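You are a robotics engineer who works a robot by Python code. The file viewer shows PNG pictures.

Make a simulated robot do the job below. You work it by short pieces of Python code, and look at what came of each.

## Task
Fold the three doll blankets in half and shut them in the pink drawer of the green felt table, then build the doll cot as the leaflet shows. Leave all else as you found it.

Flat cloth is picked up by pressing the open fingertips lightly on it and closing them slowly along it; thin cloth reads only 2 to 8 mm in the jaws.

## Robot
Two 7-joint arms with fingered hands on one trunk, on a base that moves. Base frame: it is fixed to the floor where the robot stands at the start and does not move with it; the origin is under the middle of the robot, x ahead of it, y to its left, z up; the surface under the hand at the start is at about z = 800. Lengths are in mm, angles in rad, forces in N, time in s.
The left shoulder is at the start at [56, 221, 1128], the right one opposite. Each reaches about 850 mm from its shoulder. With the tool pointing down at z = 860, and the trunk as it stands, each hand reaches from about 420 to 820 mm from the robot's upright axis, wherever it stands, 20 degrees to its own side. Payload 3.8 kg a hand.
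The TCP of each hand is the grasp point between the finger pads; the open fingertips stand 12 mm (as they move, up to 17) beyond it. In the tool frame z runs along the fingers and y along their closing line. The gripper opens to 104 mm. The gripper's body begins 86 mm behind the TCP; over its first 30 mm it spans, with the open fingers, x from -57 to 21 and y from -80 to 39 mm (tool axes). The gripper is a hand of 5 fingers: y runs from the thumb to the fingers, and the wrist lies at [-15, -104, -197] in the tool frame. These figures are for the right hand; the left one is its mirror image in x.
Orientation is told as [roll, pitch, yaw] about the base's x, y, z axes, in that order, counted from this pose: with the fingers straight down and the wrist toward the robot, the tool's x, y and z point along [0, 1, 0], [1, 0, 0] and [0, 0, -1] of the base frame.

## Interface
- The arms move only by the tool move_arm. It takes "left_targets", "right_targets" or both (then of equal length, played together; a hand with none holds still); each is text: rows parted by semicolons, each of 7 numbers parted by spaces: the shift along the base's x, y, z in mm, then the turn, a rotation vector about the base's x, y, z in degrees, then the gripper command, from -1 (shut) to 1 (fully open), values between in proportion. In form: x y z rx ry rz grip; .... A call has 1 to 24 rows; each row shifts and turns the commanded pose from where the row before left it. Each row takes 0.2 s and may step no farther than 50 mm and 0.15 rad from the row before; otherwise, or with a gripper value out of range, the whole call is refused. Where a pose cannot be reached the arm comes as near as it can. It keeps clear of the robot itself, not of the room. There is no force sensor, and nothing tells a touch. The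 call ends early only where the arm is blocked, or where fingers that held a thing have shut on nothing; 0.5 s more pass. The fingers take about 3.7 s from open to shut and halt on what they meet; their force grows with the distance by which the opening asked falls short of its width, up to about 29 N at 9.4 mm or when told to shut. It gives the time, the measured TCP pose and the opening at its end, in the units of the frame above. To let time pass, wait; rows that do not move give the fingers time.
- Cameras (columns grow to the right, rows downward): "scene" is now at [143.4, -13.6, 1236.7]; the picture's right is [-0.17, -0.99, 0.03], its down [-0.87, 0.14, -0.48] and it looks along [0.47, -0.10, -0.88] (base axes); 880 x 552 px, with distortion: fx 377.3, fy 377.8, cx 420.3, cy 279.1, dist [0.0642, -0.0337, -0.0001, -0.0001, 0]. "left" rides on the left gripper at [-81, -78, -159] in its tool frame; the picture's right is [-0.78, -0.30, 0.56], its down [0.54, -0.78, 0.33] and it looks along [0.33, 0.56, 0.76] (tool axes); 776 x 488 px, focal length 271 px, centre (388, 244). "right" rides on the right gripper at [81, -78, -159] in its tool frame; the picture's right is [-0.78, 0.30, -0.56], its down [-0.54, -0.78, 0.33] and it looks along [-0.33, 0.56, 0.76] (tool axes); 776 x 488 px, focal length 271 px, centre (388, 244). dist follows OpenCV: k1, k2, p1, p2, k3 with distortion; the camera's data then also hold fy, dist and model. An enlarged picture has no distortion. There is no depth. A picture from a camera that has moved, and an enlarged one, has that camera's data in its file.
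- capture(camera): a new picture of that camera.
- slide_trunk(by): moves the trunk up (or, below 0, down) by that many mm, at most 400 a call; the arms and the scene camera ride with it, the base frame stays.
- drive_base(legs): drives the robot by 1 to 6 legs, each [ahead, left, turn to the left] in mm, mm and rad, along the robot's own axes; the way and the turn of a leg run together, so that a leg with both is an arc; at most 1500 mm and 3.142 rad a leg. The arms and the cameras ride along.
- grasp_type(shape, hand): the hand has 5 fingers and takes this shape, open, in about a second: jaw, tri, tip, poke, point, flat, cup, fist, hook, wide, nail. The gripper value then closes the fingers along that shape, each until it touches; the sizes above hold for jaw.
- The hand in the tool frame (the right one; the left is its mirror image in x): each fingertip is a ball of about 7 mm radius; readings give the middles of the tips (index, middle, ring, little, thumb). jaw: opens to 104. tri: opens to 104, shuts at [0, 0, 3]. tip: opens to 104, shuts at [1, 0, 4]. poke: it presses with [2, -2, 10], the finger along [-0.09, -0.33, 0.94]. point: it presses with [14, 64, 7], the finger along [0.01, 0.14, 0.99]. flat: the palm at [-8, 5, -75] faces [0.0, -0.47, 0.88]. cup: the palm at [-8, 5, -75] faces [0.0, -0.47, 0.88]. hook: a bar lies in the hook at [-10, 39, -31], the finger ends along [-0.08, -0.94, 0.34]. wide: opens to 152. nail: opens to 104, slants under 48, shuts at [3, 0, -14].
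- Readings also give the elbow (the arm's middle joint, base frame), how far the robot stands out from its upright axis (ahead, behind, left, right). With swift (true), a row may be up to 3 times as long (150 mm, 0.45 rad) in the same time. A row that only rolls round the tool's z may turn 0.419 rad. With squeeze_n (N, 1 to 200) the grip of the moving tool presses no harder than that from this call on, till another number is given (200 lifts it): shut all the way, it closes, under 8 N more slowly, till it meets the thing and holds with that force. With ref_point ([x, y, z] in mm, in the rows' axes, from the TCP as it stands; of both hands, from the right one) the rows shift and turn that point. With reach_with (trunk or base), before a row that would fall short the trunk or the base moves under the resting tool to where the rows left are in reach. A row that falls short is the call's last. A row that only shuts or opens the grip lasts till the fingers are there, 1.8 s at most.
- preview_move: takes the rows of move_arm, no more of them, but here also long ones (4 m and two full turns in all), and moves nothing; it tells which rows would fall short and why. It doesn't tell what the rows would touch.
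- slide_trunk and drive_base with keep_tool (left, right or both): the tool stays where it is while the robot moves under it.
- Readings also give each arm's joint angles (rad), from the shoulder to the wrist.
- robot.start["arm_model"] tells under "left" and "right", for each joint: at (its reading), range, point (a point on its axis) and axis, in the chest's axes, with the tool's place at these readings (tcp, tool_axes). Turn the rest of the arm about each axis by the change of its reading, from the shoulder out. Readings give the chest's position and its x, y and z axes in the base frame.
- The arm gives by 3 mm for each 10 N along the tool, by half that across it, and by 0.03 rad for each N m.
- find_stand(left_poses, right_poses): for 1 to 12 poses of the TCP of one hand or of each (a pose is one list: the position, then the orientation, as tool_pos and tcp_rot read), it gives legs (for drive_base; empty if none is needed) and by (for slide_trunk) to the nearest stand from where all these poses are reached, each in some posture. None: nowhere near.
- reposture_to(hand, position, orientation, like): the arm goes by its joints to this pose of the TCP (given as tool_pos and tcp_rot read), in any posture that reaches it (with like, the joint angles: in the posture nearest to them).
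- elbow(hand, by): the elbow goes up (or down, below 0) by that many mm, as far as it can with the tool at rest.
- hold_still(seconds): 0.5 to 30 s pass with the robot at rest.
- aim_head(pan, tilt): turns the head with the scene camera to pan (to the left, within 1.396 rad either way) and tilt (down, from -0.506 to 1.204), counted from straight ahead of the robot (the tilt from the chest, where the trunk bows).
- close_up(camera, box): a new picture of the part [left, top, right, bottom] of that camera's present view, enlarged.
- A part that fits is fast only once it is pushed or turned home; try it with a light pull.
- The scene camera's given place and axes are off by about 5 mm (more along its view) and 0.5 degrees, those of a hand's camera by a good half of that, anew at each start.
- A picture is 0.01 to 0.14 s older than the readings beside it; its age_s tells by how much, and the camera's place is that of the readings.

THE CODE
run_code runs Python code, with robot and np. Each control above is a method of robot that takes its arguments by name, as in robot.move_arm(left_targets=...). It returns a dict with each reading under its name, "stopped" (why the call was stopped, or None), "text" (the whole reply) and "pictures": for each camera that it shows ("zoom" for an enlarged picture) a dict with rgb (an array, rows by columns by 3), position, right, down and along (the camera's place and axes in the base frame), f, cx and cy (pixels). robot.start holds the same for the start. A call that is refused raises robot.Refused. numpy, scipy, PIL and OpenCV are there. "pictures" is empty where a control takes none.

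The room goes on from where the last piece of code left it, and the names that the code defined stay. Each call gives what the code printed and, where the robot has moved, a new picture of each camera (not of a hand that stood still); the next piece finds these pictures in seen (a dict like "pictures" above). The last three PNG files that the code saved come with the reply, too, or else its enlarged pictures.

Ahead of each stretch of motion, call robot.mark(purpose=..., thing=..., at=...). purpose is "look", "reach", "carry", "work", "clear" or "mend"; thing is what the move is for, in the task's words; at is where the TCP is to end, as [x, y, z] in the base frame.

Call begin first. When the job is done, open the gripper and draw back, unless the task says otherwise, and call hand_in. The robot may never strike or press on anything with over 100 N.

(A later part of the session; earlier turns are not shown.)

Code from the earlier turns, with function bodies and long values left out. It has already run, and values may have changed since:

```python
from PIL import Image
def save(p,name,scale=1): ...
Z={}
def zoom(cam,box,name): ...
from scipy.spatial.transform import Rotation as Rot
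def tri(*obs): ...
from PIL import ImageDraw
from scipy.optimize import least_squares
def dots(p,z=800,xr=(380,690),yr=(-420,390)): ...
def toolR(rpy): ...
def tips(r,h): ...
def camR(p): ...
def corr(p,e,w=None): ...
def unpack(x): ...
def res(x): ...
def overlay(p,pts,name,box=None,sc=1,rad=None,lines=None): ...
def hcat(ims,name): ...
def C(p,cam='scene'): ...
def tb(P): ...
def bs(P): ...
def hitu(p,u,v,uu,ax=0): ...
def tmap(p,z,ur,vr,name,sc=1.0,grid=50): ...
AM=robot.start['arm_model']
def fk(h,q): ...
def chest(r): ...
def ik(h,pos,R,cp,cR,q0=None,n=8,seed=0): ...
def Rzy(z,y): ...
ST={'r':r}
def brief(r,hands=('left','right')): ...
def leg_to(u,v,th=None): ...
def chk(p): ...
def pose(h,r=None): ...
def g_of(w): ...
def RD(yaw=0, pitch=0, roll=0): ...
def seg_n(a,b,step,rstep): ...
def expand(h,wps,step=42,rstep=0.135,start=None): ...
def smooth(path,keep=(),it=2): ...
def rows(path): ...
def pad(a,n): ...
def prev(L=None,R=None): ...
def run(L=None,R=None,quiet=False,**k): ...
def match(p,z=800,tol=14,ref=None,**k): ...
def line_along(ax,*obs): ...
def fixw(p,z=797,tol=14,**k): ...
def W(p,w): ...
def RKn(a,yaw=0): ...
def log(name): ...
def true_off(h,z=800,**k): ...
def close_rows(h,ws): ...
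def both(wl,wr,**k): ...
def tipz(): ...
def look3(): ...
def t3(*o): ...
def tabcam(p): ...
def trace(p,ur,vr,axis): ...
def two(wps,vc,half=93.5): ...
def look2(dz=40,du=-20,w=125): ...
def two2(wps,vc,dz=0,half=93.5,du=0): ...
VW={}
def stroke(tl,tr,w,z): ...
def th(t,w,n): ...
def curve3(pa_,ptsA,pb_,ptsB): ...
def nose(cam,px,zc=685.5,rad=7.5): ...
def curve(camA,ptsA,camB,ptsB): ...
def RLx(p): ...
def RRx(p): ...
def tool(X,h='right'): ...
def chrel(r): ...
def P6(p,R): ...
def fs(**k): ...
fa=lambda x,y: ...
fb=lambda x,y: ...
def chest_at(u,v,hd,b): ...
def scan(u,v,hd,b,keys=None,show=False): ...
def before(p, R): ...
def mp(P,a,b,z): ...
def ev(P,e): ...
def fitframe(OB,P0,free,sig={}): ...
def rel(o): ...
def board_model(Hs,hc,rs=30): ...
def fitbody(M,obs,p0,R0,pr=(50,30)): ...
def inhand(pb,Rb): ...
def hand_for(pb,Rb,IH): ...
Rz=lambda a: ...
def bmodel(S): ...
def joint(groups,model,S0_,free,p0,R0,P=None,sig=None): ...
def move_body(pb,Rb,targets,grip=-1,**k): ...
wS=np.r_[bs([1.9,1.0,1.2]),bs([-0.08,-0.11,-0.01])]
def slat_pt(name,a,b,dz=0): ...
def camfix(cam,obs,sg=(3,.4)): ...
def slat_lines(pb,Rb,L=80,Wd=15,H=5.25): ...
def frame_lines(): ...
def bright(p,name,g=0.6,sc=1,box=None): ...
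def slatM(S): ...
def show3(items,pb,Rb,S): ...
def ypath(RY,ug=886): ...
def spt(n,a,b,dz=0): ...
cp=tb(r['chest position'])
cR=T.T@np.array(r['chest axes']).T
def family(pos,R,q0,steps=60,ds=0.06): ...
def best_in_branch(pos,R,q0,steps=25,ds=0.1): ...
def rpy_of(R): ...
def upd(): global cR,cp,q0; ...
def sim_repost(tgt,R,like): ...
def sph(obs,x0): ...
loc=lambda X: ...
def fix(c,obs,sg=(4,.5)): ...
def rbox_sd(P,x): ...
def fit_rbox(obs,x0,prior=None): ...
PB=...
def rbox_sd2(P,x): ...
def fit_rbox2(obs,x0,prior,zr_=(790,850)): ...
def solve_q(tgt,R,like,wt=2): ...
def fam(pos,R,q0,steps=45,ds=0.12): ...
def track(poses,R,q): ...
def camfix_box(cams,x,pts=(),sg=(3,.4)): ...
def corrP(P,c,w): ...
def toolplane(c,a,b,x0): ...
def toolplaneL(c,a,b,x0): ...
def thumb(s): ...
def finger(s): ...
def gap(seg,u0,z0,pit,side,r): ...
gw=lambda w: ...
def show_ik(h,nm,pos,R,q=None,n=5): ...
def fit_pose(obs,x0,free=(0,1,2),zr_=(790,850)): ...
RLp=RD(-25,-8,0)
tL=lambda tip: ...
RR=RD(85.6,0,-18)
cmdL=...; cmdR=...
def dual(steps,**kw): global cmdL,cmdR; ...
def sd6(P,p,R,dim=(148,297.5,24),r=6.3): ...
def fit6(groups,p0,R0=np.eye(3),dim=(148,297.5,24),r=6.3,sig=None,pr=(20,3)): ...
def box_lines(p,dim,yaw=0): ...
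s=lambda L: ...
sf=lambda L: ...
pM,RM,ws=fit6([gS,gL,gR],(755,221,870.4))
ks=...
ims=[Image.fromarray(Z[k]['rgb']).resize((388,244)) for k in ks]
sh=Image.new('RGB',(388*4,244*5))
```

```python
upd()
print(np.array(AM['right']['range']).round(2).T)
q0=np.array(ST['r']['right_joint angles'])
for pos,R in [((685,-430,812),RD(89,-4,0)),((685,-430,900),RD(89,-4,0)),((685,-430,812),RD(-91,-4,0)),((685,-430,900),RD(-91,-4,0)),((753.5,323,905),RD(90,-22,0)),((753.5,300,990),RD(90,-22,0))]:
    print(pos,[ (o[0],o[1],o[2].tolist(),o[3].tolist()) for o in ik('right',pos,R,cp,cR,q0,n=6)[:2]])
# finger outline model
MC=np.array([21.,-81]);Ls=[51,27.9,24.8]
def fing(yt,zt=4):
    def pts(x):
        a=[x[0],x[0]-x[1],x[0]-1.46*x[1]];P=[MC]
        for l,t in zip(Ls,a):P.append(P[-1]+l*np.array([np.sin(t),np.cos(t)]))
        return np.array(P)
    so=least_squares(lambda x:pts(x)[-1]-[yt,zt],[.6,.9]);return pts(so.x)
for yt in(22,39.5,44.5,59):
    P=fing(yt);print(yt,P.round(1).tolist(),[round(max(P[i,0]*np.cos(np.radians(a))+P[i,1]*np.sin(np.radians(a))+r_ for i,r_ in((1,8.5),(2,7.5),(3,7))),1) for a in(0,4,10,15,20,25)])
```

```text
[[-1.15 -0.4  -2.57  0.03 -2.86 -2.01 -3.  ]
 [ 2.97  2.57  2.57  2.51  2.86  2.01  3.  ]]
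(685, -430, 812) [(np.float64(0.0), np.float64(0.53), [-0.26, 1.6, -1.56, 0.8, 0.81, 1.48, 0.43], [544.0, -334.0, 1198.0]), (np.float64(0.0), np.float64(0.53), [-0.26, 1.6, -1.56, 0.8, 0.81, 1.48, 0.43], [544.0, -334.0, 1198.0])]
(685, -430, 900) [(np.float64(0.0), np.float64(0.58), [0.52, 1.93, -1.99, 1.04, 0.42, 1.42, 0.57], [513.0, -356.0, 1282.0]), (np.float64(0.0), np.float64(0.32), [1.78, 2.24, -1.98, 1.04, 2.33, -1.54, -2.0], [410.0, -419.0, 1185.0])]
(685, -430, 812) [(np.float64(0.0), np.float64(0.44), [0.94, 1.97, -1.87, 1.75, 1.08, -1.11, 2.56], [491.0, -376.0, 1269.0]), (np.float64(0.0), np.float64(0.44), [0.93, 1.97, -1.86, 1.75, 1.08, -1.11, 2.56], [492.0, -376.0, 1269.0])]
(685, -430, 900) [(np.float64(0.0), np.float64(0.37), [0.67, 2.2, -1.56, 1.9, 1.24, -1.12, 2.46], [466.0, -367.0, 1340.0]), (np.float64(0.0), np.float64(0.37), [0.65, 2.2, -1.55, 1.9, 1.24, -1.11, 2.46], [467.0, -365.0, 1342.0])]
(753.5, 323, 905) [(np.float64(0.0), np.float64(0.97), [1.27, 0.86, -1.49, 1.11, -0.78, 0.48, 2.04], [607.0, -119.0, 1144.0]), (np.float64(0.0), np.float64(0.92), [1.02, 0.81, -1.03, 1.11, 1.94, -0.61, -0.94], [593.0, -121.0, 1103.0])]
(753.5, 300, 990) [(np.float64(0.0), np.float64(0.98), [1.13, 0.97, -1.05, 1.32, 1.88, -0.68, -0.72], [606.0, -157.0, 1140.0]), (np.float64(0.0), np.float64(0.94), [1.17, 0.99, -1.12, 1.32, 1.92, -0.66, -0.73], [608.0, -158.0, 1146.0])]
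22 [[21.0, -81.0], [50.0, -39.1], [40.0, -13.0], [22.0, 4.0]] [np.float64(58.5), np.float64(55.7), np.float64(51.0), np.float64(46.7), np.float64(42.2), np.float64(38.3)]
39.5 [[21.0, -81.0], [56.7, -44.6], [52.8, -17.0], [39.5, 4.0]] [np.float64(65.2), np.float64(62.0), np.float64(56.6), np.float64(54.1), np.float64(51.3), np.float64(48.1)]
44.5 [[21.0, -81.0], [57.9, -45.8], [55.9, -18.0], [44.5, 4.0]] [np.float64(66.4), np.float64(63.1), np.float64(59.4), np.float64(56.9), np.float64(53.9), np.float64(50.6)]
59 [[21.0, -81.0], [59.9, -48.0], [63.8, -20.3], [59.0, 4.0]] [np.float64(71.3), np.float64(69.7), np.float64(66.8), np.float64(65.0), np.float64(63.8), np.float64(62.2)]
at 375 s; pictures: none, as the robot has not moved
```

```python
RP=RD(89,-4,0)
Rp=expand('right',[((835.5,222.7,912),RR,g_of(82),1),((805,205,975),RD(87,-1,-10),g_of(86),2),((745,70,1000),RD(89,-3,0),g_of(90),4),((700,-230,965),RP,g_of(90),8),((686,-415,905),RP,g_of(90),5),((685,-427,892),RP,g_of(90),1)],start=cmdR[:2])
Rp=smooth(Rp,keep=(1,),it=1)
Lp=expand('left',[(cmdL[0]+[-4,0,18],RLp,1,1),(cmdL[0]+[-40,15,50],RLp,1,2),((450,390,945),RD(-15,-8,0),1,6),((435,405,945),RD(-13,-8,0),1,1)],start=cmdL[:2])
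q=prev(L=Lp,R=Rp);print(len(Rp),q.keys())
track([p[0].round() for p in Rp[7::2]],RP,q0)
```

```text
every row is in reach
left fingertips at the last pose, as now bent (base frame): [[530.0, 321.0, 954.0], [465.0, 368.0, 1001.0], [467.0, 384.0, 1007.0], [470.0, 396.0, 1010.0], [495.0, 329.0, 976.0]]
right fingertips at the last pose, as now bent (base frame): [[631.0, -452.0, 890.0], [649.0, -454.0, 891.0], [657.0, -513.0, 946.0], [668.0, -516.0, 953.0], [628.0, -547.0, 885.0]]
22 dict_keys(['stopped', 'text', 'every row is in reach', 'left fingertips at the last pose, as now bent (base frame)', 'right fingertips at the last pose, as now bent (base frame)', 'pictures'])
[747.  69. 997.] best [ 1.69  1.59 -1.71  1.74  2.   -0.89 -0.71] 0.78 [ 563. -311. 1215.] ends [ 2.5  1.6 -2.5  1.7  2.  -0.9 -0.7] [ 562. -312. 1207.] [-0.2  2.1 -0.2  1.7  2.8 -0.6 -1.2] [ 562. -265. 1337.]
[734.  -5. 991.] best [ 1.69  1.81 -1.71  1.83  2.05 -0.94 -0.85] 0.68 [ 520. -359. 1212.] ends [ 2.9  2.1 -2.5  1.8  1.6 -1.4 -0.7] [ 506. -321. 1075.] [ 0.2  2.1 -0.7  1.8  2.9 -0.6 -1.4] [ 529. -308. 1344.]
[722. -80. 982.] best [ 1.6   2.01 -1.68  1.87  2.16 -0.99 -1.05] 0.56 [ 474. -393. 1219.] ends [ 3.   2.4 -2.3  1.9  1.4 -1.7 -0.9] [ 464. -300. 1015.] [ 0.6  2.1 -1.1  1.9  2.8 -0.7 -1.5] [ 493. -351. 1334.]
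[ 711. -155.  974.] best [ 1.44  2.16 -1.63  1.83  2.33 -1.02 -1.31] 0.41 [ 436. -411. 1244.] ends [ 2.9  2.5 -2.1  1.8  1.4 -1.9 -1. ] [ 437. -309. 1006.] [ 0.8  2.2 -1.3  1.8  2.8 -0.8 -1.7] [ 460. -374. 1333.]
[ 701. -230.  963.] best [ 1.31  2.25 -1.66  1.74  2.52 -1.07 -1.59] 0.31 [ 413. -416. 1269.] ends [ 0.9  2.2 -1.5  1.7  2.9 -1.  -1.8] [ 437. -389. 1326.] [ 2.8  2.5 -1.9  1.7  1.4 -2.  -1.2] [ 419. -322. 1008.]
[ 694. -304.  941.] best [ 1.36  2.28 -1.78  1.56  2.55 -1.19 -1.78] 0.29 [ 404. -420. 1259.] ends [ 2.7  2.5 -1.8  1.6  1.5 -2.  -1.4] [ 403. -350. 1028.] [ 1.   2.2 -1.7  1.6  2.8 -1.1 -2. ] [ 428. -401. 1304.]
[ 689. -378.  917.] best [ 1.52  2.26 -1.92  1.29  2.51 -1.35 -1.93] 0.31 [ 405. -423. 1229.] ends [ 2.6  2.5 -1.7  1.3  1.5 -2.  -1.7] [ 405. -366. 1048.] [ 1.2  2.2 -1.9  1.3  2.8 -1.3 -2.1] [ 431. -409. 1271.]
[ 685. -427.  892.] best [ 1.68  2.21 -2.04  1.04  2.46 -1.48 -2.05] 0.36 [ 418. -418. 1198.] ends [ 2.6  2.4 -1.7  1.   1.4 -2.  -1.9] [ 420. -369. 1061.] [ 1.4  2.1 -2.1  1.   2.8 -1.4 -2.2] [ 441. -409. 1236.]
at 375 s; pictures: scene
```

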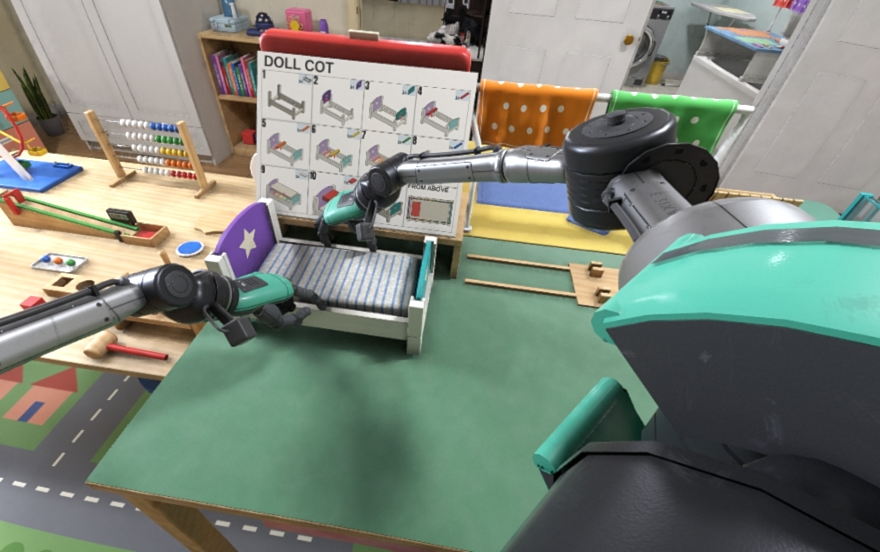

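```python
full=Rp+expand('right',[((685,-430,812),RP,g_of(90),2)],start=Rp[-1][:2])[1:]
print(len(full));q=prev(R=full)
track([(685,-430,850),(685,-430,812)],RP,np.array([1.68,2.21,-2.04,1.04,2.46,-1.48,-2.05]))
key=[full[i] for i in(0,1,3,7,15,20,21,23)]+[(np.array(p,float),R,0.2) for p,R in[((685,-428,880),RP),((700,-230,965),RP),((745,50,1000),RD(90,-12,0)),((753,250,975),RD(90,-20,0)),((753.5,323,905),RD(90,-20,0))]]
q=robot.preview_move(right_targets=';'.join(rows(key)));print(q['text'])
save(VW['Pil1'],'a.png')
```

```text
24
every row is in reach
right fingertips at the last pose, as now bent (base frame): [[630.0, -455.0, 810.0], [648.0, -457.0, 811.0], [656.0, -516.0, 866.0], [668.0, -519.0, 873.0], [627.0, -550.0, 805.0]]
(685, -430, 850) best [ 1.88  2.18 -2.18  0.93  2.39 -1.48 -2.1 ] 0.38 [ 428. -411. 1167.] ends [ 2.7  2.4 -1.6  0.9  1.2 -2.  -2. ] [ 435. -350. 1045.] [ 1.6  2.  -2.3  0.9  2.8 -1.4 -2.3] [ 455. -403. 1208.]
(685, -430, 812) best [ 2.18  2.22 -2.22  0.8   2.12 -1.54 -2.11] 0.34 [ 432. -396. 1121.] ends [ 1.8  2.  -2.6  0.8  2.8 -1.4 -2.3] [ 468. -394. 1179.] [ 2.9  2.4 -1.6  0.8  0.9 -2.  -2.1] [ 456. -327. 1034.]
every row is in reach
right fingertips at the last pose, as now bent (base frame): [[780.0, 284.0, 916.0], [798.0, 283.0, 917.0], [805.0, 211.0, 954.0], [817.0, 206.0, 960.0], [779.0, 195.0, 885.0]]
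at 375 s; pictures: scene, a.png
```

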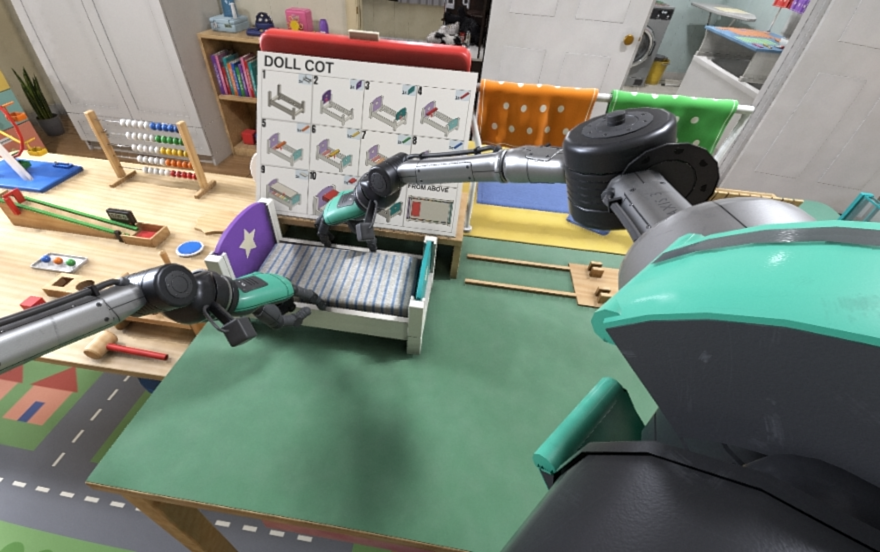

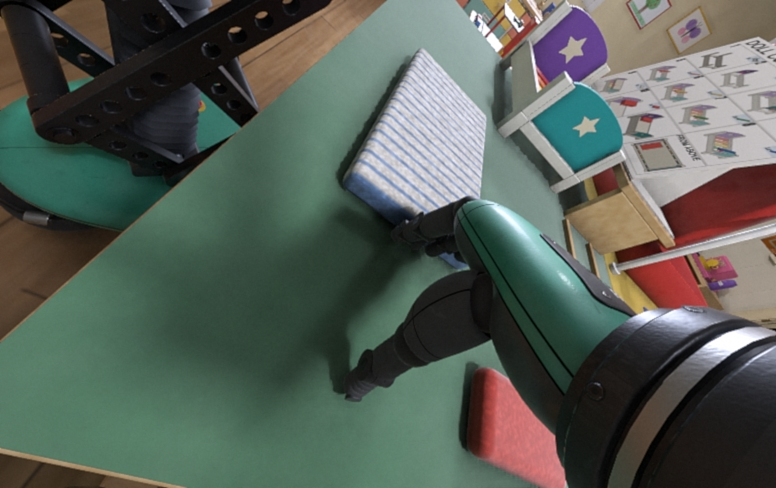

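```python
robot.mark(purpose='reach',thing='pillow',at=[float(x) for x in bs(Rp[-1][0])])
r=run(L=Lp,R=Rp);cmdL,cmdR=Lp[-1],Rp[-1];print(r['right_fingertips'])
```

```text
t 379.3 stopped None base [130.4, -34.2, 0.763] tb [133.4 -19.7]
left uvz [434.  404.7 945.6] rot [-0.002, -0.138, -0.337] w 0.0 q [1.85, 0.714, -2.093, 1.7, 2.005, -0.415, -0.421] elb [   6.  435. 1251.]
right uvz [ 684.5 -426.9  891.1] rot [-0.009, -0.07, 1.443] w 90.3 q [1.925, 2.293, -1.946, 1.058, 2.166, -1.58, -1.953] elb [ 402. -417. 1159.]
  err left [-1.  -0.3  0.6] [-0.1  0.1 -0. ]
  err right [-0.5  0.1 -0.9] [ 0.  -0.5 -0.1]
[[8.6, 52.1, 3.7], [-9.0, 52.2, 3.3], [-25.0, -6.4, -55.0], [-36.9, -8.0, -62.1], [0.2, -53.2, 2.8]]
at 379 s; pictures: scene, right, left
```

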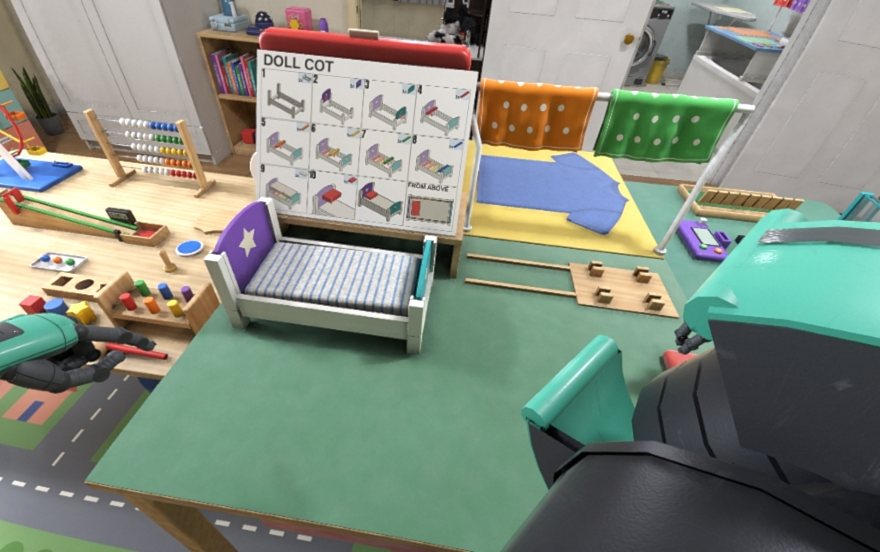

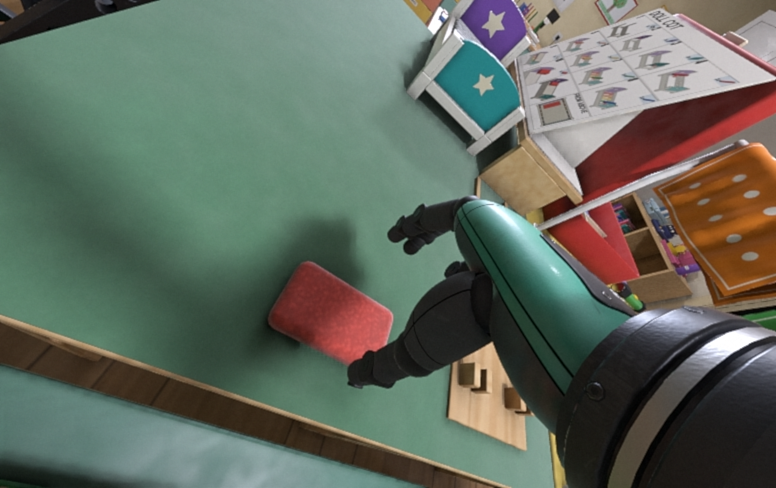

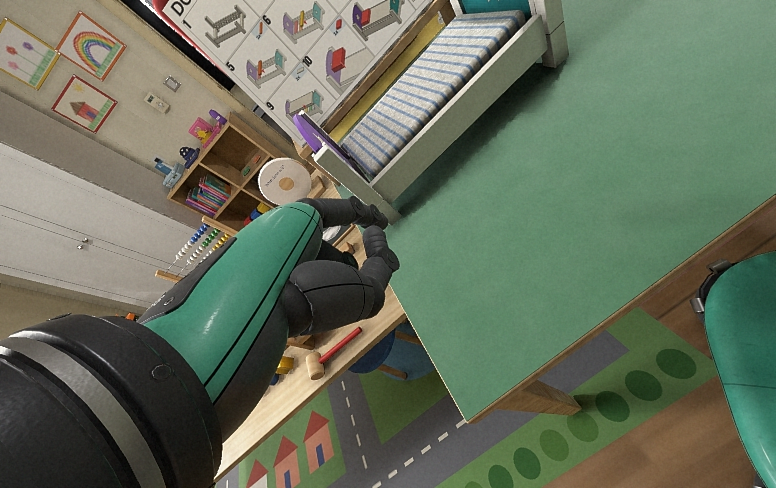

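```python
zP=zoom('right',[245,245,415,385],'a');zS2=zoom('scene',[195,185,455,365],'b');zS3=zoom('scene',[640,315,730,380],'c')
```

```text
at 379 s; pictures: a.png, b.png, c.png
```

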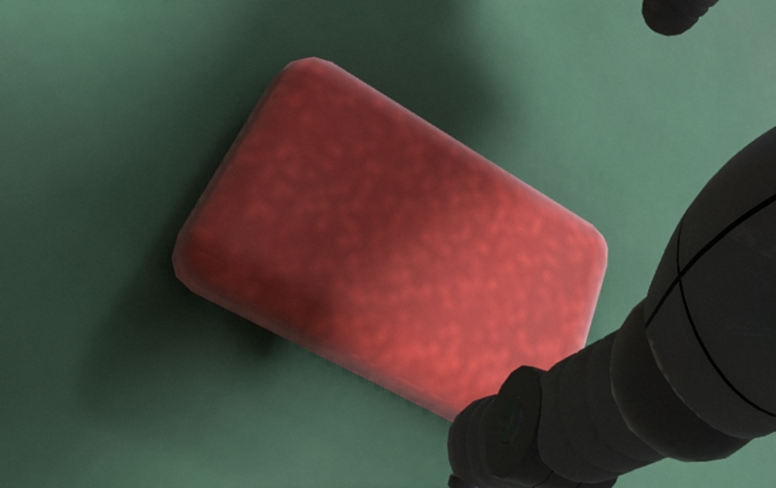

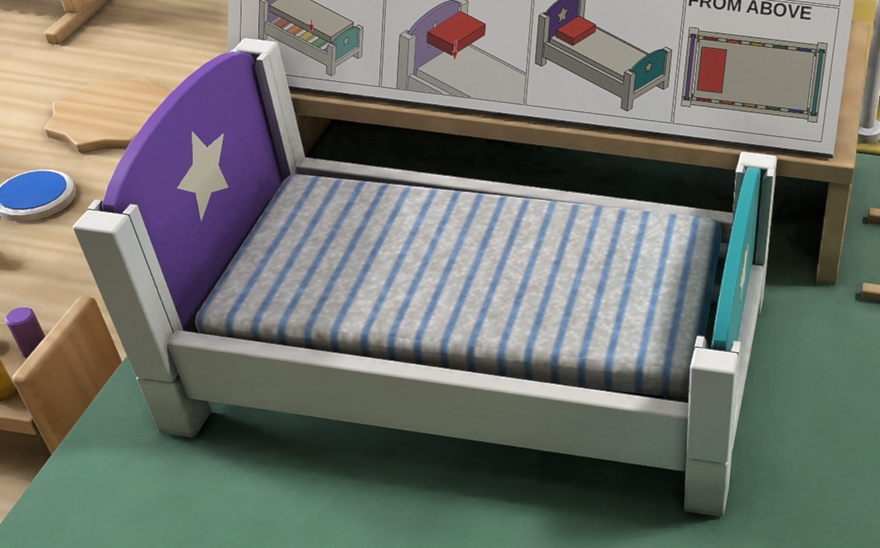

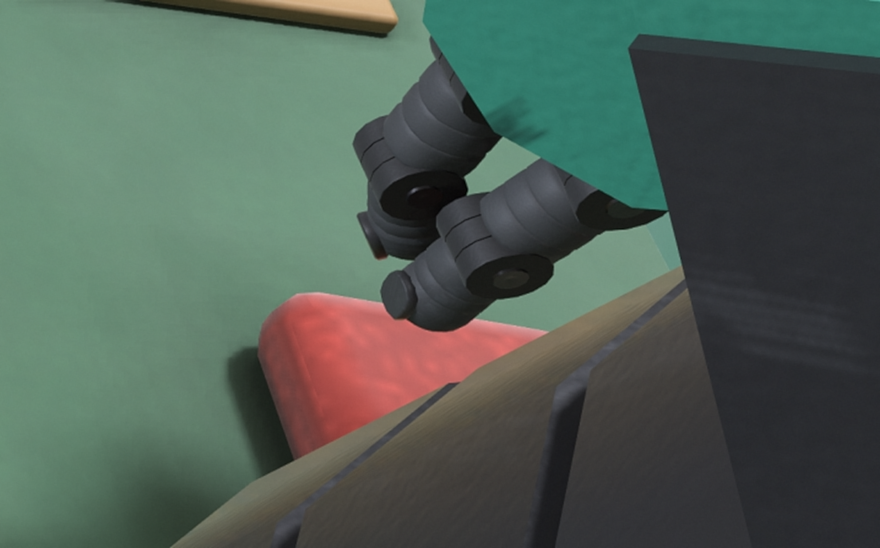

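```python
oP=[(335,64),(400,104),(480,152),(580,214),(607,250),(600,290),(588,336),(445,418),(360,378),(280,337),(200,296),(173,260),(180,235),(220,169),(260,104),(285,68),(310,57),(598,230),(179,280)]
o1=[(232,115),(222,220),(213,330),(222,368),(260,396),(350,440),(430,478),(270,90),(310,103),(345,124)]
o2=[(380,188),(450,193),(520,199),(560,247),(620,325),(666,390),(660,418),(640,424),(560,416),(490,407),(430,325),(367,225)]
x0=[685,-429.6,-1,105,63,22,8,799.4]
xa=fit_rbox2([(C(zP,'right'),oP)],x0,[20,20,5,10,10,3,3,.5])
xb=fit_rbox2([(C(zP,'right'),oP),(C(VW['Pil1z'],'right'),o1)],x0,[20,20,5,10,10,8,3,3])
xc=fit_rbox2([(C(Z['pillow']),o2)],x0,[20,20,5,10,10,8,3,.5])
xd=fit_rbox2([(C(zP,'right'),oP),(C(VW['Pil1z'],'right'),o1),(C(Z['pillow']),o2)],x0,[20,20,5,10,10,8,3,3])
```

```text
[ 689.3 -427.3   -2.2  110.4   65.6   22.9    9.5  799.4] cost 1.0
[-0.1 -0.   0.4  0.5 -0.5  0.1  0.4 -0.1  0.3  0.1 -0.2  0.   0.3  0.1 -0.2 -0.1 -0.2 -0.4 -0.1]
[ 691.2 -425.1   -2.6  112.6   67.1   22.     9.2  795.1] cost 5.7
[-0.8 -0.6  0.1  0.4 -0.6  0.2  0.5  0.1  0.8  0.6  0.5  0.2  0.2  0.2 -0.  -0.3 -0.9 -0.6  0.4  0.4  0.2 -0.2 -0.6 -0.7 -0.6 -0.7  0.5  1.   1.6]
[ 680.3 -423.6   -2.3  109.1   63.4   21.1    7.9  799.4] cost 0.6
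[-0.1 -0.2  0.6 -0.1  0.1 -0.5  0.3 -0.2  0.1 -0.1 -0.   0.1]
[ 689.9 -425.6   -2.5  110.6   65.2   18.6    5.   797.4] cost 31.5
[-0.3 -0.1  0.5  0.7 -0.1  1.1  1.5  0.3  0.8  0.7  0.5 -1.7 -0.3 -0.3 -0.5 -1.2 -2.1 -0.5 -0.5  0.   0.  -0.4 -2.  -0.7 -0.5 -0.5  0.5  1.5  2.  -5.  -4.3
 -1.2 -0.   0.3  1.   3.5  3.4  3.8  3.3 -1.9 -1.6]
at 379 s; pictures: none, as the robot has not moved
```

```python
RG=RD(87.7,-3,0);G=np.array([690.0,-426.8,814.3])
robot.mark(purpose='reach',thing='pillow',at=[float(x) for x in bs(G)])
Rp=expand('right',[(G+[0,0,42],RG,g_of(85),1),(G+[0,0,12],RG,g_of(82),1),(G,RG,g_of(82),1)],start=cmdR[:2])
q=prev(R=Rp)
if 'every row is in reach' in q['text']:
    r=run(R=Rp);cmdR=Rp[-1];print(r['right_fingertips'],[tb(p).round(1) for p in tips(r,'right')])
    zP2=zoom('right',[230,130,500,440],'a')
```

```text
every row is in reach
right fingertips at the last pose, as now bent (base frame): [[638.0, -447.0, 812.0], [655.0, -450.0, 812.0], [662.0, -513.0, 868.0], [673.0, -516.0, 875.0], [631.0, -552.0, 808.0]]
t 380.4 stopped None base [130.4, -34.2, 0.763] tb [133.4 -19.7]
right uvz [ 690.2 -426.3  815.3] rot [-0.005, -0.047, 1.42] w 83.3 q [2.14, 2.234, -2.197, 0.869, 2.129, -1.496, -2.059] elb [ 426. -400. 1125.]
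  err right [0.2 0.5 1. ] [-0.3 -0.3 -0.1]
[[9.0, 45.3, 5.6], [-8.7, 47.0, 4.5], [-24.8, -6.3, -55.7], [-35.5, -7.9, -62.6], [0.7, -46.3, 4.1]] [array([ 683.1, -380.5,  811.8]), array([ 700.9, -379.5,  813.1]), array([ 714.4, -436.2,  870.8]), array([ 724.9, -438.6,  877.6]), array([ 687.7, -472.3,  809. ])]
at 380 s; pictures: scene, right, a.png
```

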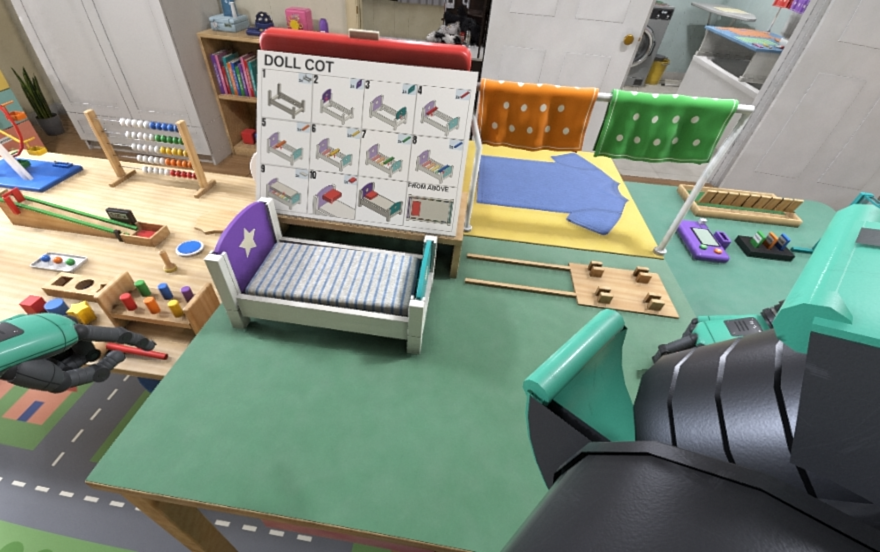

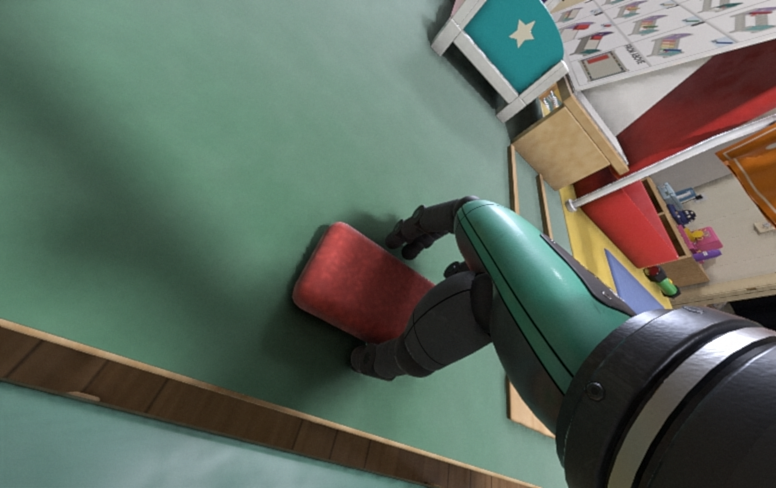

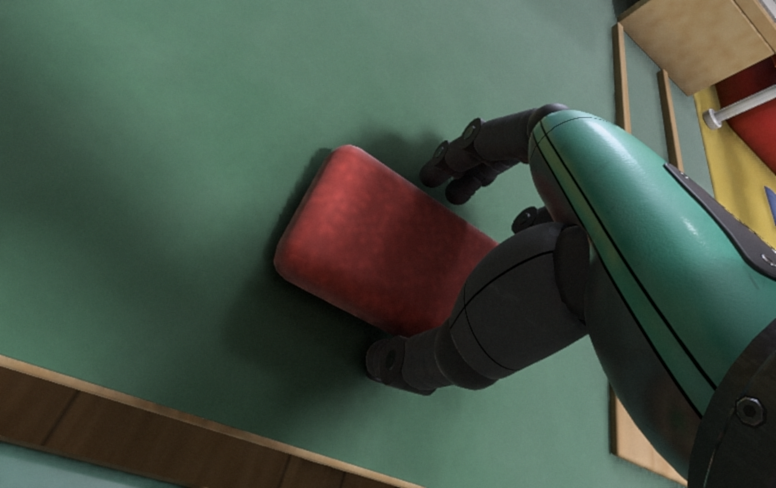

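```python
zP2=zoom('right',[280,205,450,365],'a')
```

```text
at 380 s; pictures: a.png
```

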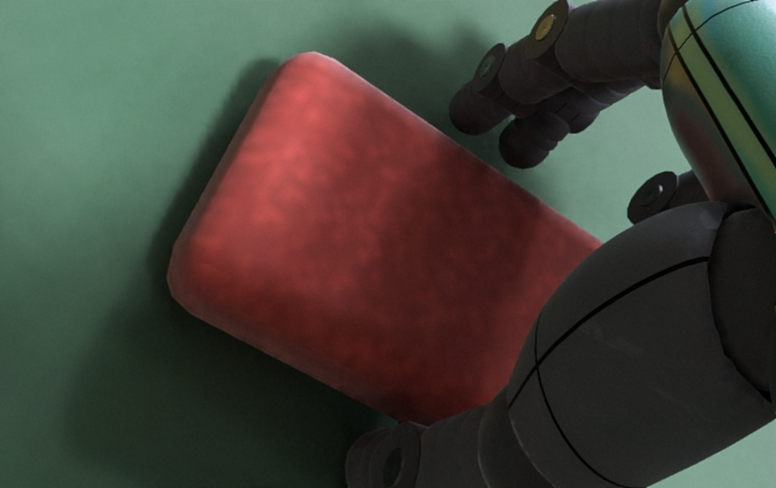

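```python
o3=[(335,60),(400,104),(480,159),(590,235),(310,52),(283,63),(258,96),(215,172),(176,243),(167,277),(174,297),(195,317),(280,360),(385,413)]
xe=fit_rbox2([(C(zP,'right'),oP),(C(zP2,'right'),o3)],[689.3,-427.3,-2.2,110,65,22,9,799],[20,20,5,3,2,3,3,5])
overlay(C(zP2,'right'),list(tips(ST['r'],'right')[[0,1,4]]),'a.png',rad=7)
```

```text
[ 688.  -428.2   -2.3  109.8   64.8   23.     9.9  802.1] cost 2.1
[-0.3 -0.1  0.4  0.5 -0.4  0.1  0.3  0.1  0.5  0.3  0.1 -0.1 -0.2 -0.4 -0.6 -0.5 -0.4 -0.4  0.1 -0.   0.1  0.1  0.   0.3  0.2  0.3  0.5  0.6  0.3 -0.1 -0.2
 -0.4 -0.6]
at 380 s; pictures: a.png
```

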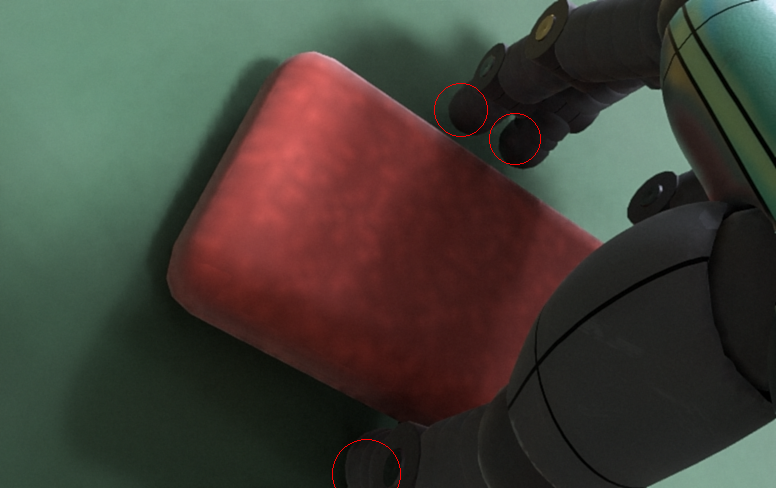

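```python
Rp=expand('right',[(cmdR[0],RG,-1,1)],start=cmdR[:2])
r=run(R=Rp,squeeze_n=8);cmdR=Rp[-1];print(r['right_fingertips'],[tb(p).round(1) for p in tips(r,'right')])
zP3=zoom('right',[280,205,450,365],'a')
```

```text
t 382.3 stopped None base [130.4, -34.2, 0.763] tb [133.4 -19.7]
right uvz [ 689.6 -427.2  814.5] rot [-0.005, -0.045, 1.421] w 58.8 q [2.14, 2.236, -2.197, 0.869, 2.128, -1.496, -2.059] elb [ 426. -400. 1125.]
  err right [-0.4 -0.4  0.2] [-0.4 -0.3 -0. ]
[[7.7, 33.1, 4.6], [-8.4, 32.9, 4.5], [-25.0, -6.9, -59.3], [-35.5, -7.7, -65.5], [0.1, -43.5, 3.2]] [array([ 683.3, -393.6,  811.4]), array([ 699.4, -394.5,  811.5]), array([ 713.9, -437.7,  873.6]), array([ 724.3, -439.2,  879.8]), array([ 687.8, -470.4,  809.3])]
at 382 s; pictures: scene, right, a.png
```

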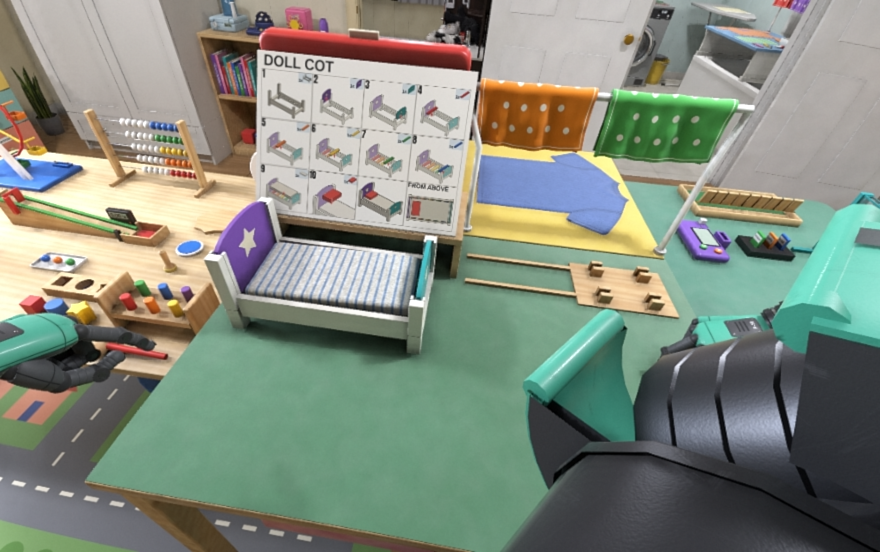

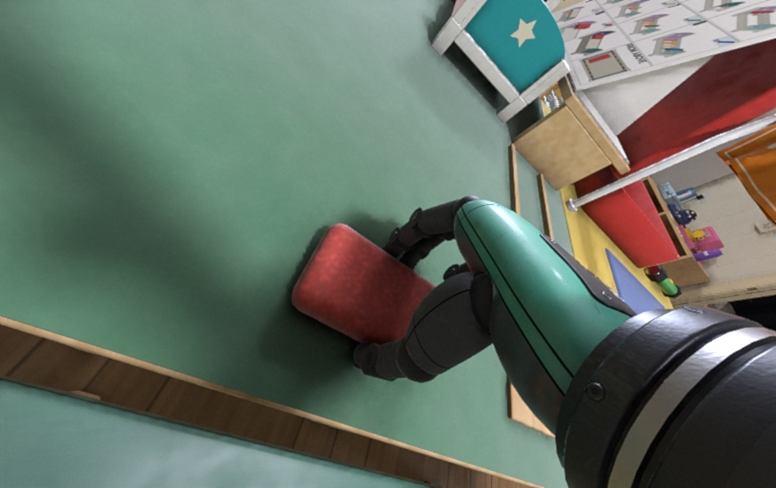

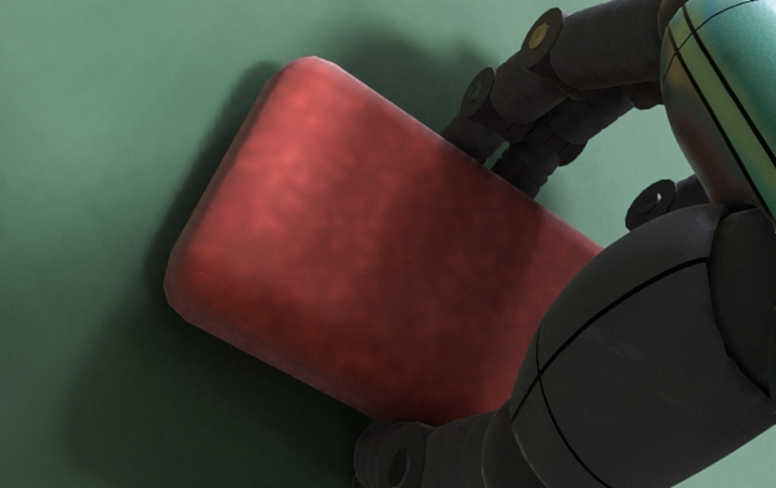

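```python
RPl=RD(90.8,-16,0);Hv=np.array([749.5,312,940.])
robot.mark(purpose='carry',thing='pillow',at=[float(x) for x in bs([749.5,324,907])])
Rp=expand('right',[(cmdR[0]+[0,0,12],RG,-1,1),(cmdR[0]+[0,5,48],RG,-1,1),((695,-340,930),RG,-1,3),((715,-130,985),RD(89,-5,0),-1,5),((740,40,1003),RD(90,-9,0),-1,4),((748,170,995),RD(90.5,-13,0),-1,3),((749.5,285,962),RPl,-1,3),(Hv,RPl,-1,1)],start=cmdR[:2])
Rp=smooth(Rp,keep=(1,2),it=1)
print(len(Rp),np.round([np.linalg.norm(a[0]-b[0]) for a,b in zip(Rp,Rp[1:])]))
q=prev(R=Rp)
if 'every row is in reach' in q['text']:
    r=run(R=Rp);cmdR=Rp[-1];print(r['right_fingertips'],[tb(p).round(1) for p in tips(r,'right')])
    zH=zoom('scene',[195,150,395,330],'a')
```

```text
22 [12. 36. 35. 35. 37. 41. 44. 44. 44. 43. 43. 43. 43. 43. 43. 43. 42. 41. 40. 38. 36.]
every row is in reach
right fingertips at the last pose, as now bent (base frame): [[774.0, 262.0, 944.0], [791.0, 260.0, 945.0], [801.0, 203.0, 995.0], [812.0, 199.0, 1001.0], [775.0, 188.0, 925.0]]
t 387.1 stopped None base [130.4, -34.2, 0.763] tb [133.4 -19.7]
right uvz [748.4 312.3 940.1] rot [-0.009, -0.278, 1.473] w 58.8 q [1.567, 0.904, -1.805, 1.215, 2.327, -0.497, -0.89] elb [ 617. -121. 1194.]
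  err right [-1.1  0.3  0.1] [-0.1 -0.5 -0.3]
[[9.5, 33.0, 4.5], [-8.4, 32.9, 4.5], [-25.1, -4.4, -65.0], [-36.8, -5.1, -71.4], [-0.3, -41.4, 2.9]] [array([738.6, 345.2, 944.7]), array([756.5, 345.2, 944.9]), array([ 773.2,  290.4, 1001.6]), array([ 784.9,  288.1, 1007.7]), array([749.2, 273.3, 926. ])]
at 387 s; pictures: scene, right, a.png
```

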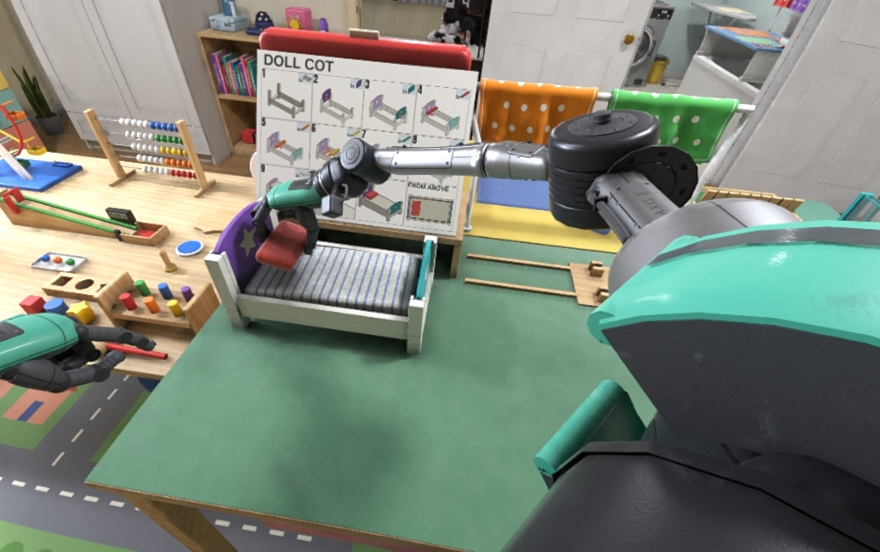

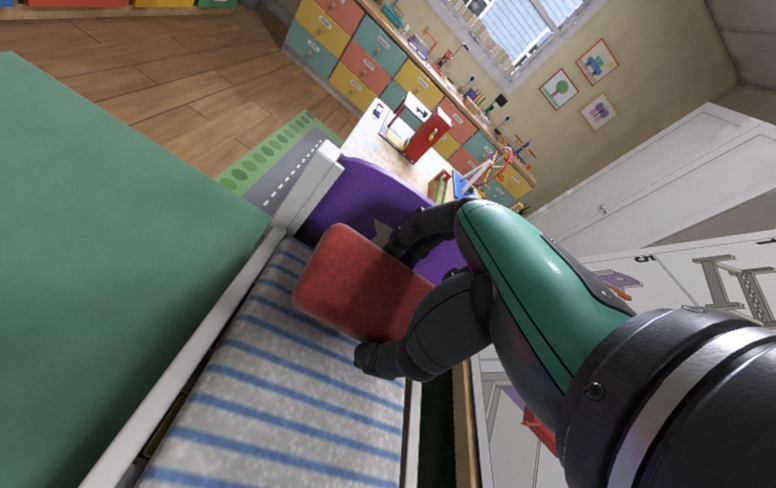

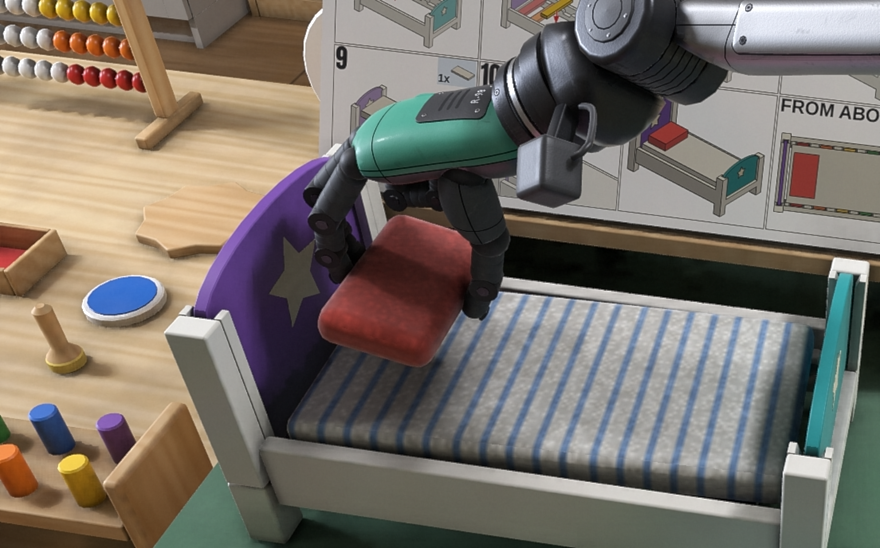

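```python
zR=zoom('right',[200,120,480,390],'a');bright(zR,'a.png',0.7,1.5)
zL=zoom('left',[270,40,450,200],'b');bright(zL,'b.png',0.7,1.3)
```

```text
at 387 s; pictures: a.png, b.png
```

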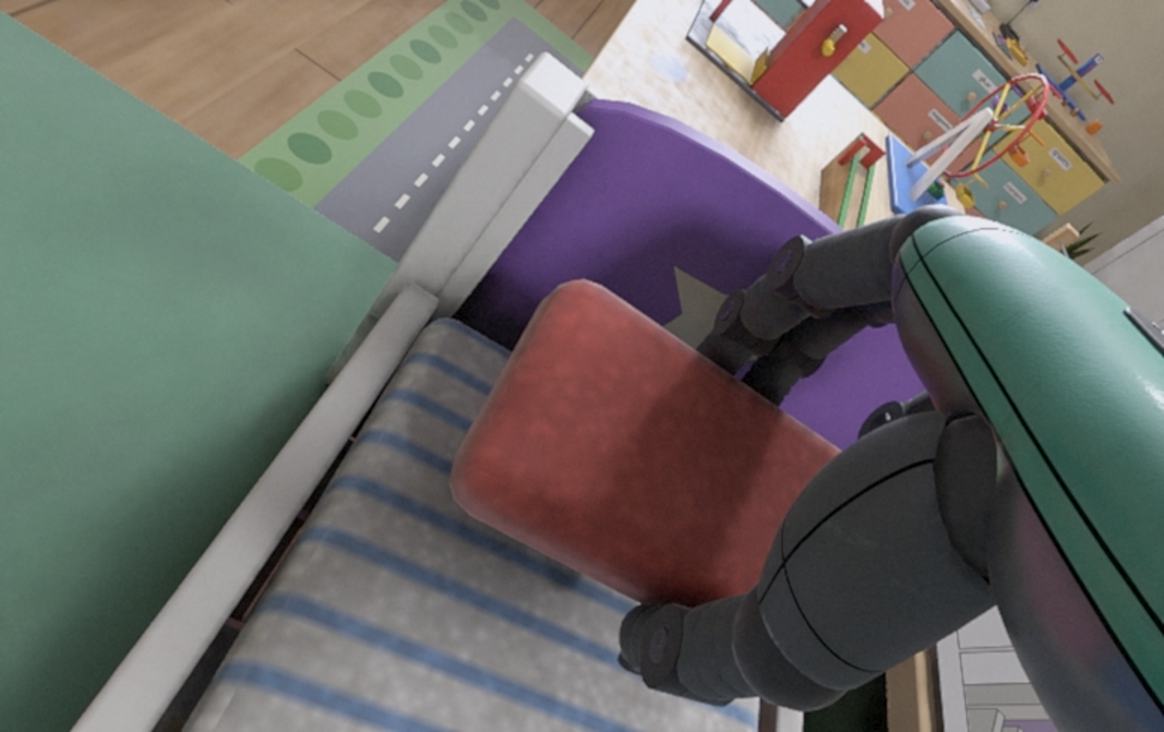

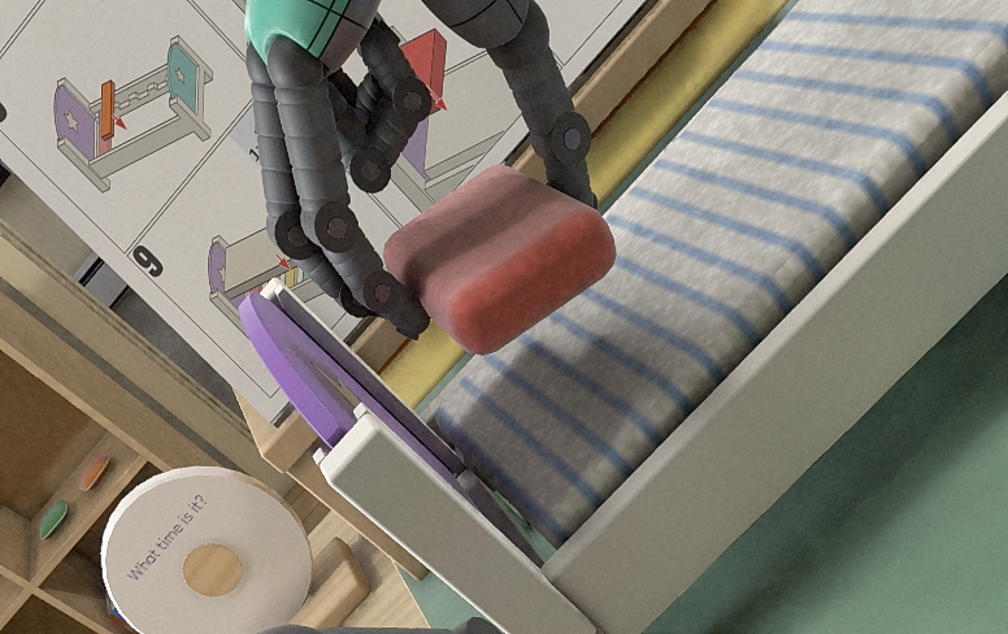

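```python
s2=lambda L,k:[((a+.5)/k-.5,(b+.5)/k-.5) for a,b in L]
sf2=lambda L,k:[(e,(a+.5)/k-.5,(b+.5)/k-.5) for e,a,b in L]
gS=[(W(C(zH),wS),[(400,215),(440,226),(460,234),(385,226),(360,262),(320,315),(319,328),(330,341),(370,353),(415,367),(430,361),(450,327)],
  [('-Do,Lh+pw,zt',165,331),('-Do,Lh-pw,zt',205,339),('-Do,-(Lh-pw),zf',784,474),('-Do,-(Lh+pw),zf',828,480),('Do,-(Lh-pw),zf',835,259),('Do,-(Lh+pw),zf',870,262)])]
gR=[(C(zR,'right'),s2([(582,279),(610,291),(680,338),(825,440),(556,288),(530,322),(490,400),(455,465),(451,485),(470,514),(550,559),(630,598)],1.5),
  sf2([('-Dro,Lh-pw,zr',411,283),('-Do,Lh+pw,zt',545,51),('-Do,Lh-pw,zt',522,78)],1.5))]
gL=[(C(zL,'left'),s2([(497,165),(560,191),(600,212),(615,245),(605,272),(550,312),(490,353),(470,352),(440,326),(385,250),(398,230),(450,193)],1.3),
  sf2([('-Dro,Lh-pw,zr',550,578),('-Do,Lh+pw,zt',331,482),('-Do,Lh-pw,zt',374,427)],1.3))]
R0=Rot.from_euler('xyz',[13,0,0.8],degrees=True).as_matrix()
pPi,RPi,ws=fit6([gS,gR,gL],(750,309,936),R0=R0,dim=(110,65,22.5),r=9.5)
cl=W(C(zL,'left'),ws[2])
for nm,(a,b) in dict(tip=(415,338),dip=(362,310),pip=(303,237),pip_mid=(268,235),dip_mid=(342,305)).items():
    print(nm,hitu(cl,(a+.5)/1.3-.5,(b+.5)/1.3-.5,760 if 'mid' in nm else 742).round(1))
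S_=[(pPi+RPi@np.array([a*45.5,b*23,-1.75])-[0,0,9.5]).round(1) for a in(-1,1) for b in(-1,1)];print(S_)
cs=W(C(zS2),wS)
print(pM+RM@np.array([0,70,12]),pM+RM@np.array([0,110,12]))
```

```text
sil [ 0.1  0.1 -1.   0.2 -0.8 -0.5 -0.3 -0.2 -0.2  0.2 -0.4 -0.9] fr [0.6 1.  0.3 0.3 0.3 0.6]
  sil [-0.  -0.1  0.3  0.1  0.1  0.5 -0.2 -0.2  0.1 -0.3  0.3 -0.2] fr [0.7 0.9 0.8]
  sil [-0.2  0.1 -0.1 -0.3  0.1  0.3  0.1 -0.1 -0.2 -0.8  0.4  0.4] fr [0.8 0.5 1.7]
pose [745.7 307.3 940.4] [12.95  0.16  0.35] [array([-0.1, -0.6,  0.2]), array([-0.5, -1.9,  0.2]), array([-0.4, -1.5,  2.2])]
tip [742.  348.9 941.7]
dip [742.  355.5 962.5]
pip [742.  352.1 992.6]
pip_mid [760.  360.6 997.2]
dip_mid [760.  359.8 963.4]
[array([700.3, 285. , 924.1]), array([700.1, 329.9, 934.4]), array([791.3, 285.6, 923.9]), array([791.1, 330.4, 934.2])]
[751.23  291.067 884.057] [749.98  331.045 883.649]
at 387 s; pictures: none, as the robot has not moved
```

```python
RPl2=RD(91.3,-19,0);Pl=np.array([755,325.5,906.5])
robot.mark(purpose='carry',thing='pillow',at=[float(x) for x in bs(Pl)])
Rp=expand('right',[(Pl+[-1,-3,13],RD(91.2,-18.5,0),-1,1),(Pl+[0,0,3],RPl2,-1,1),(Pl,RPl2,-1,1),(Pl,RPl2,g_of(74),1)],start=cmdR[:2])
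q=prev(R=Rp)
if 'every row is in reach' in q['text']:
    r=run(R=Rp);cmdR=Rp[-1];print(r['right_fingertips'],[tb(p).round(1) for p in tips(r,'right')])
    zH=zoom('scene',[195,170,395,350],'a');zL=zoom('left',[270,40,450,200],'b');bright(zL,'b.png',0.7,1.3)
```

```text
every row is in reach
right fingertips at the last pose, as now bent (base frame): [[780.0, 274.0, 913.0], [797.0, 272.0, 913.0], [808.0, 213.0, 966.0], [820.0, 210.0, 972.0], [782.0, 202.0, 889.0]]
t 389.2 stopped None base [130.4, -34.1, 0.763] tb [133.3 -19.6]
right uvz [754.6 327.8 911.4] rot [-0.005, -0.327, 1.48] w 79.1 q [1.41, 0.831, -1.66, 1.073, 2.419, -0.504, -1.075] elb [ 611. -104. 1164.]
  err right [-0.4  2.3  4.9] [-0.3 -0.3 -0.3]
[[8.5, 43.9, 4.0], [-7.5, 44.4, 3.3], [-25.6, -7.6, -57.6], [-36.8, -8.5, -63.3], [0.1, -46.5, 4.4]] [array([745.3, 370.5, 921.7]), array([761.3, 371. , 922.6]), array([780.4, 302.5, 963.6]), array([791.6, 300. , 968.8]), array([755.3, 285.1, 892.3])]
at 389 s; pictures: scene, right, a.png, b.png
```

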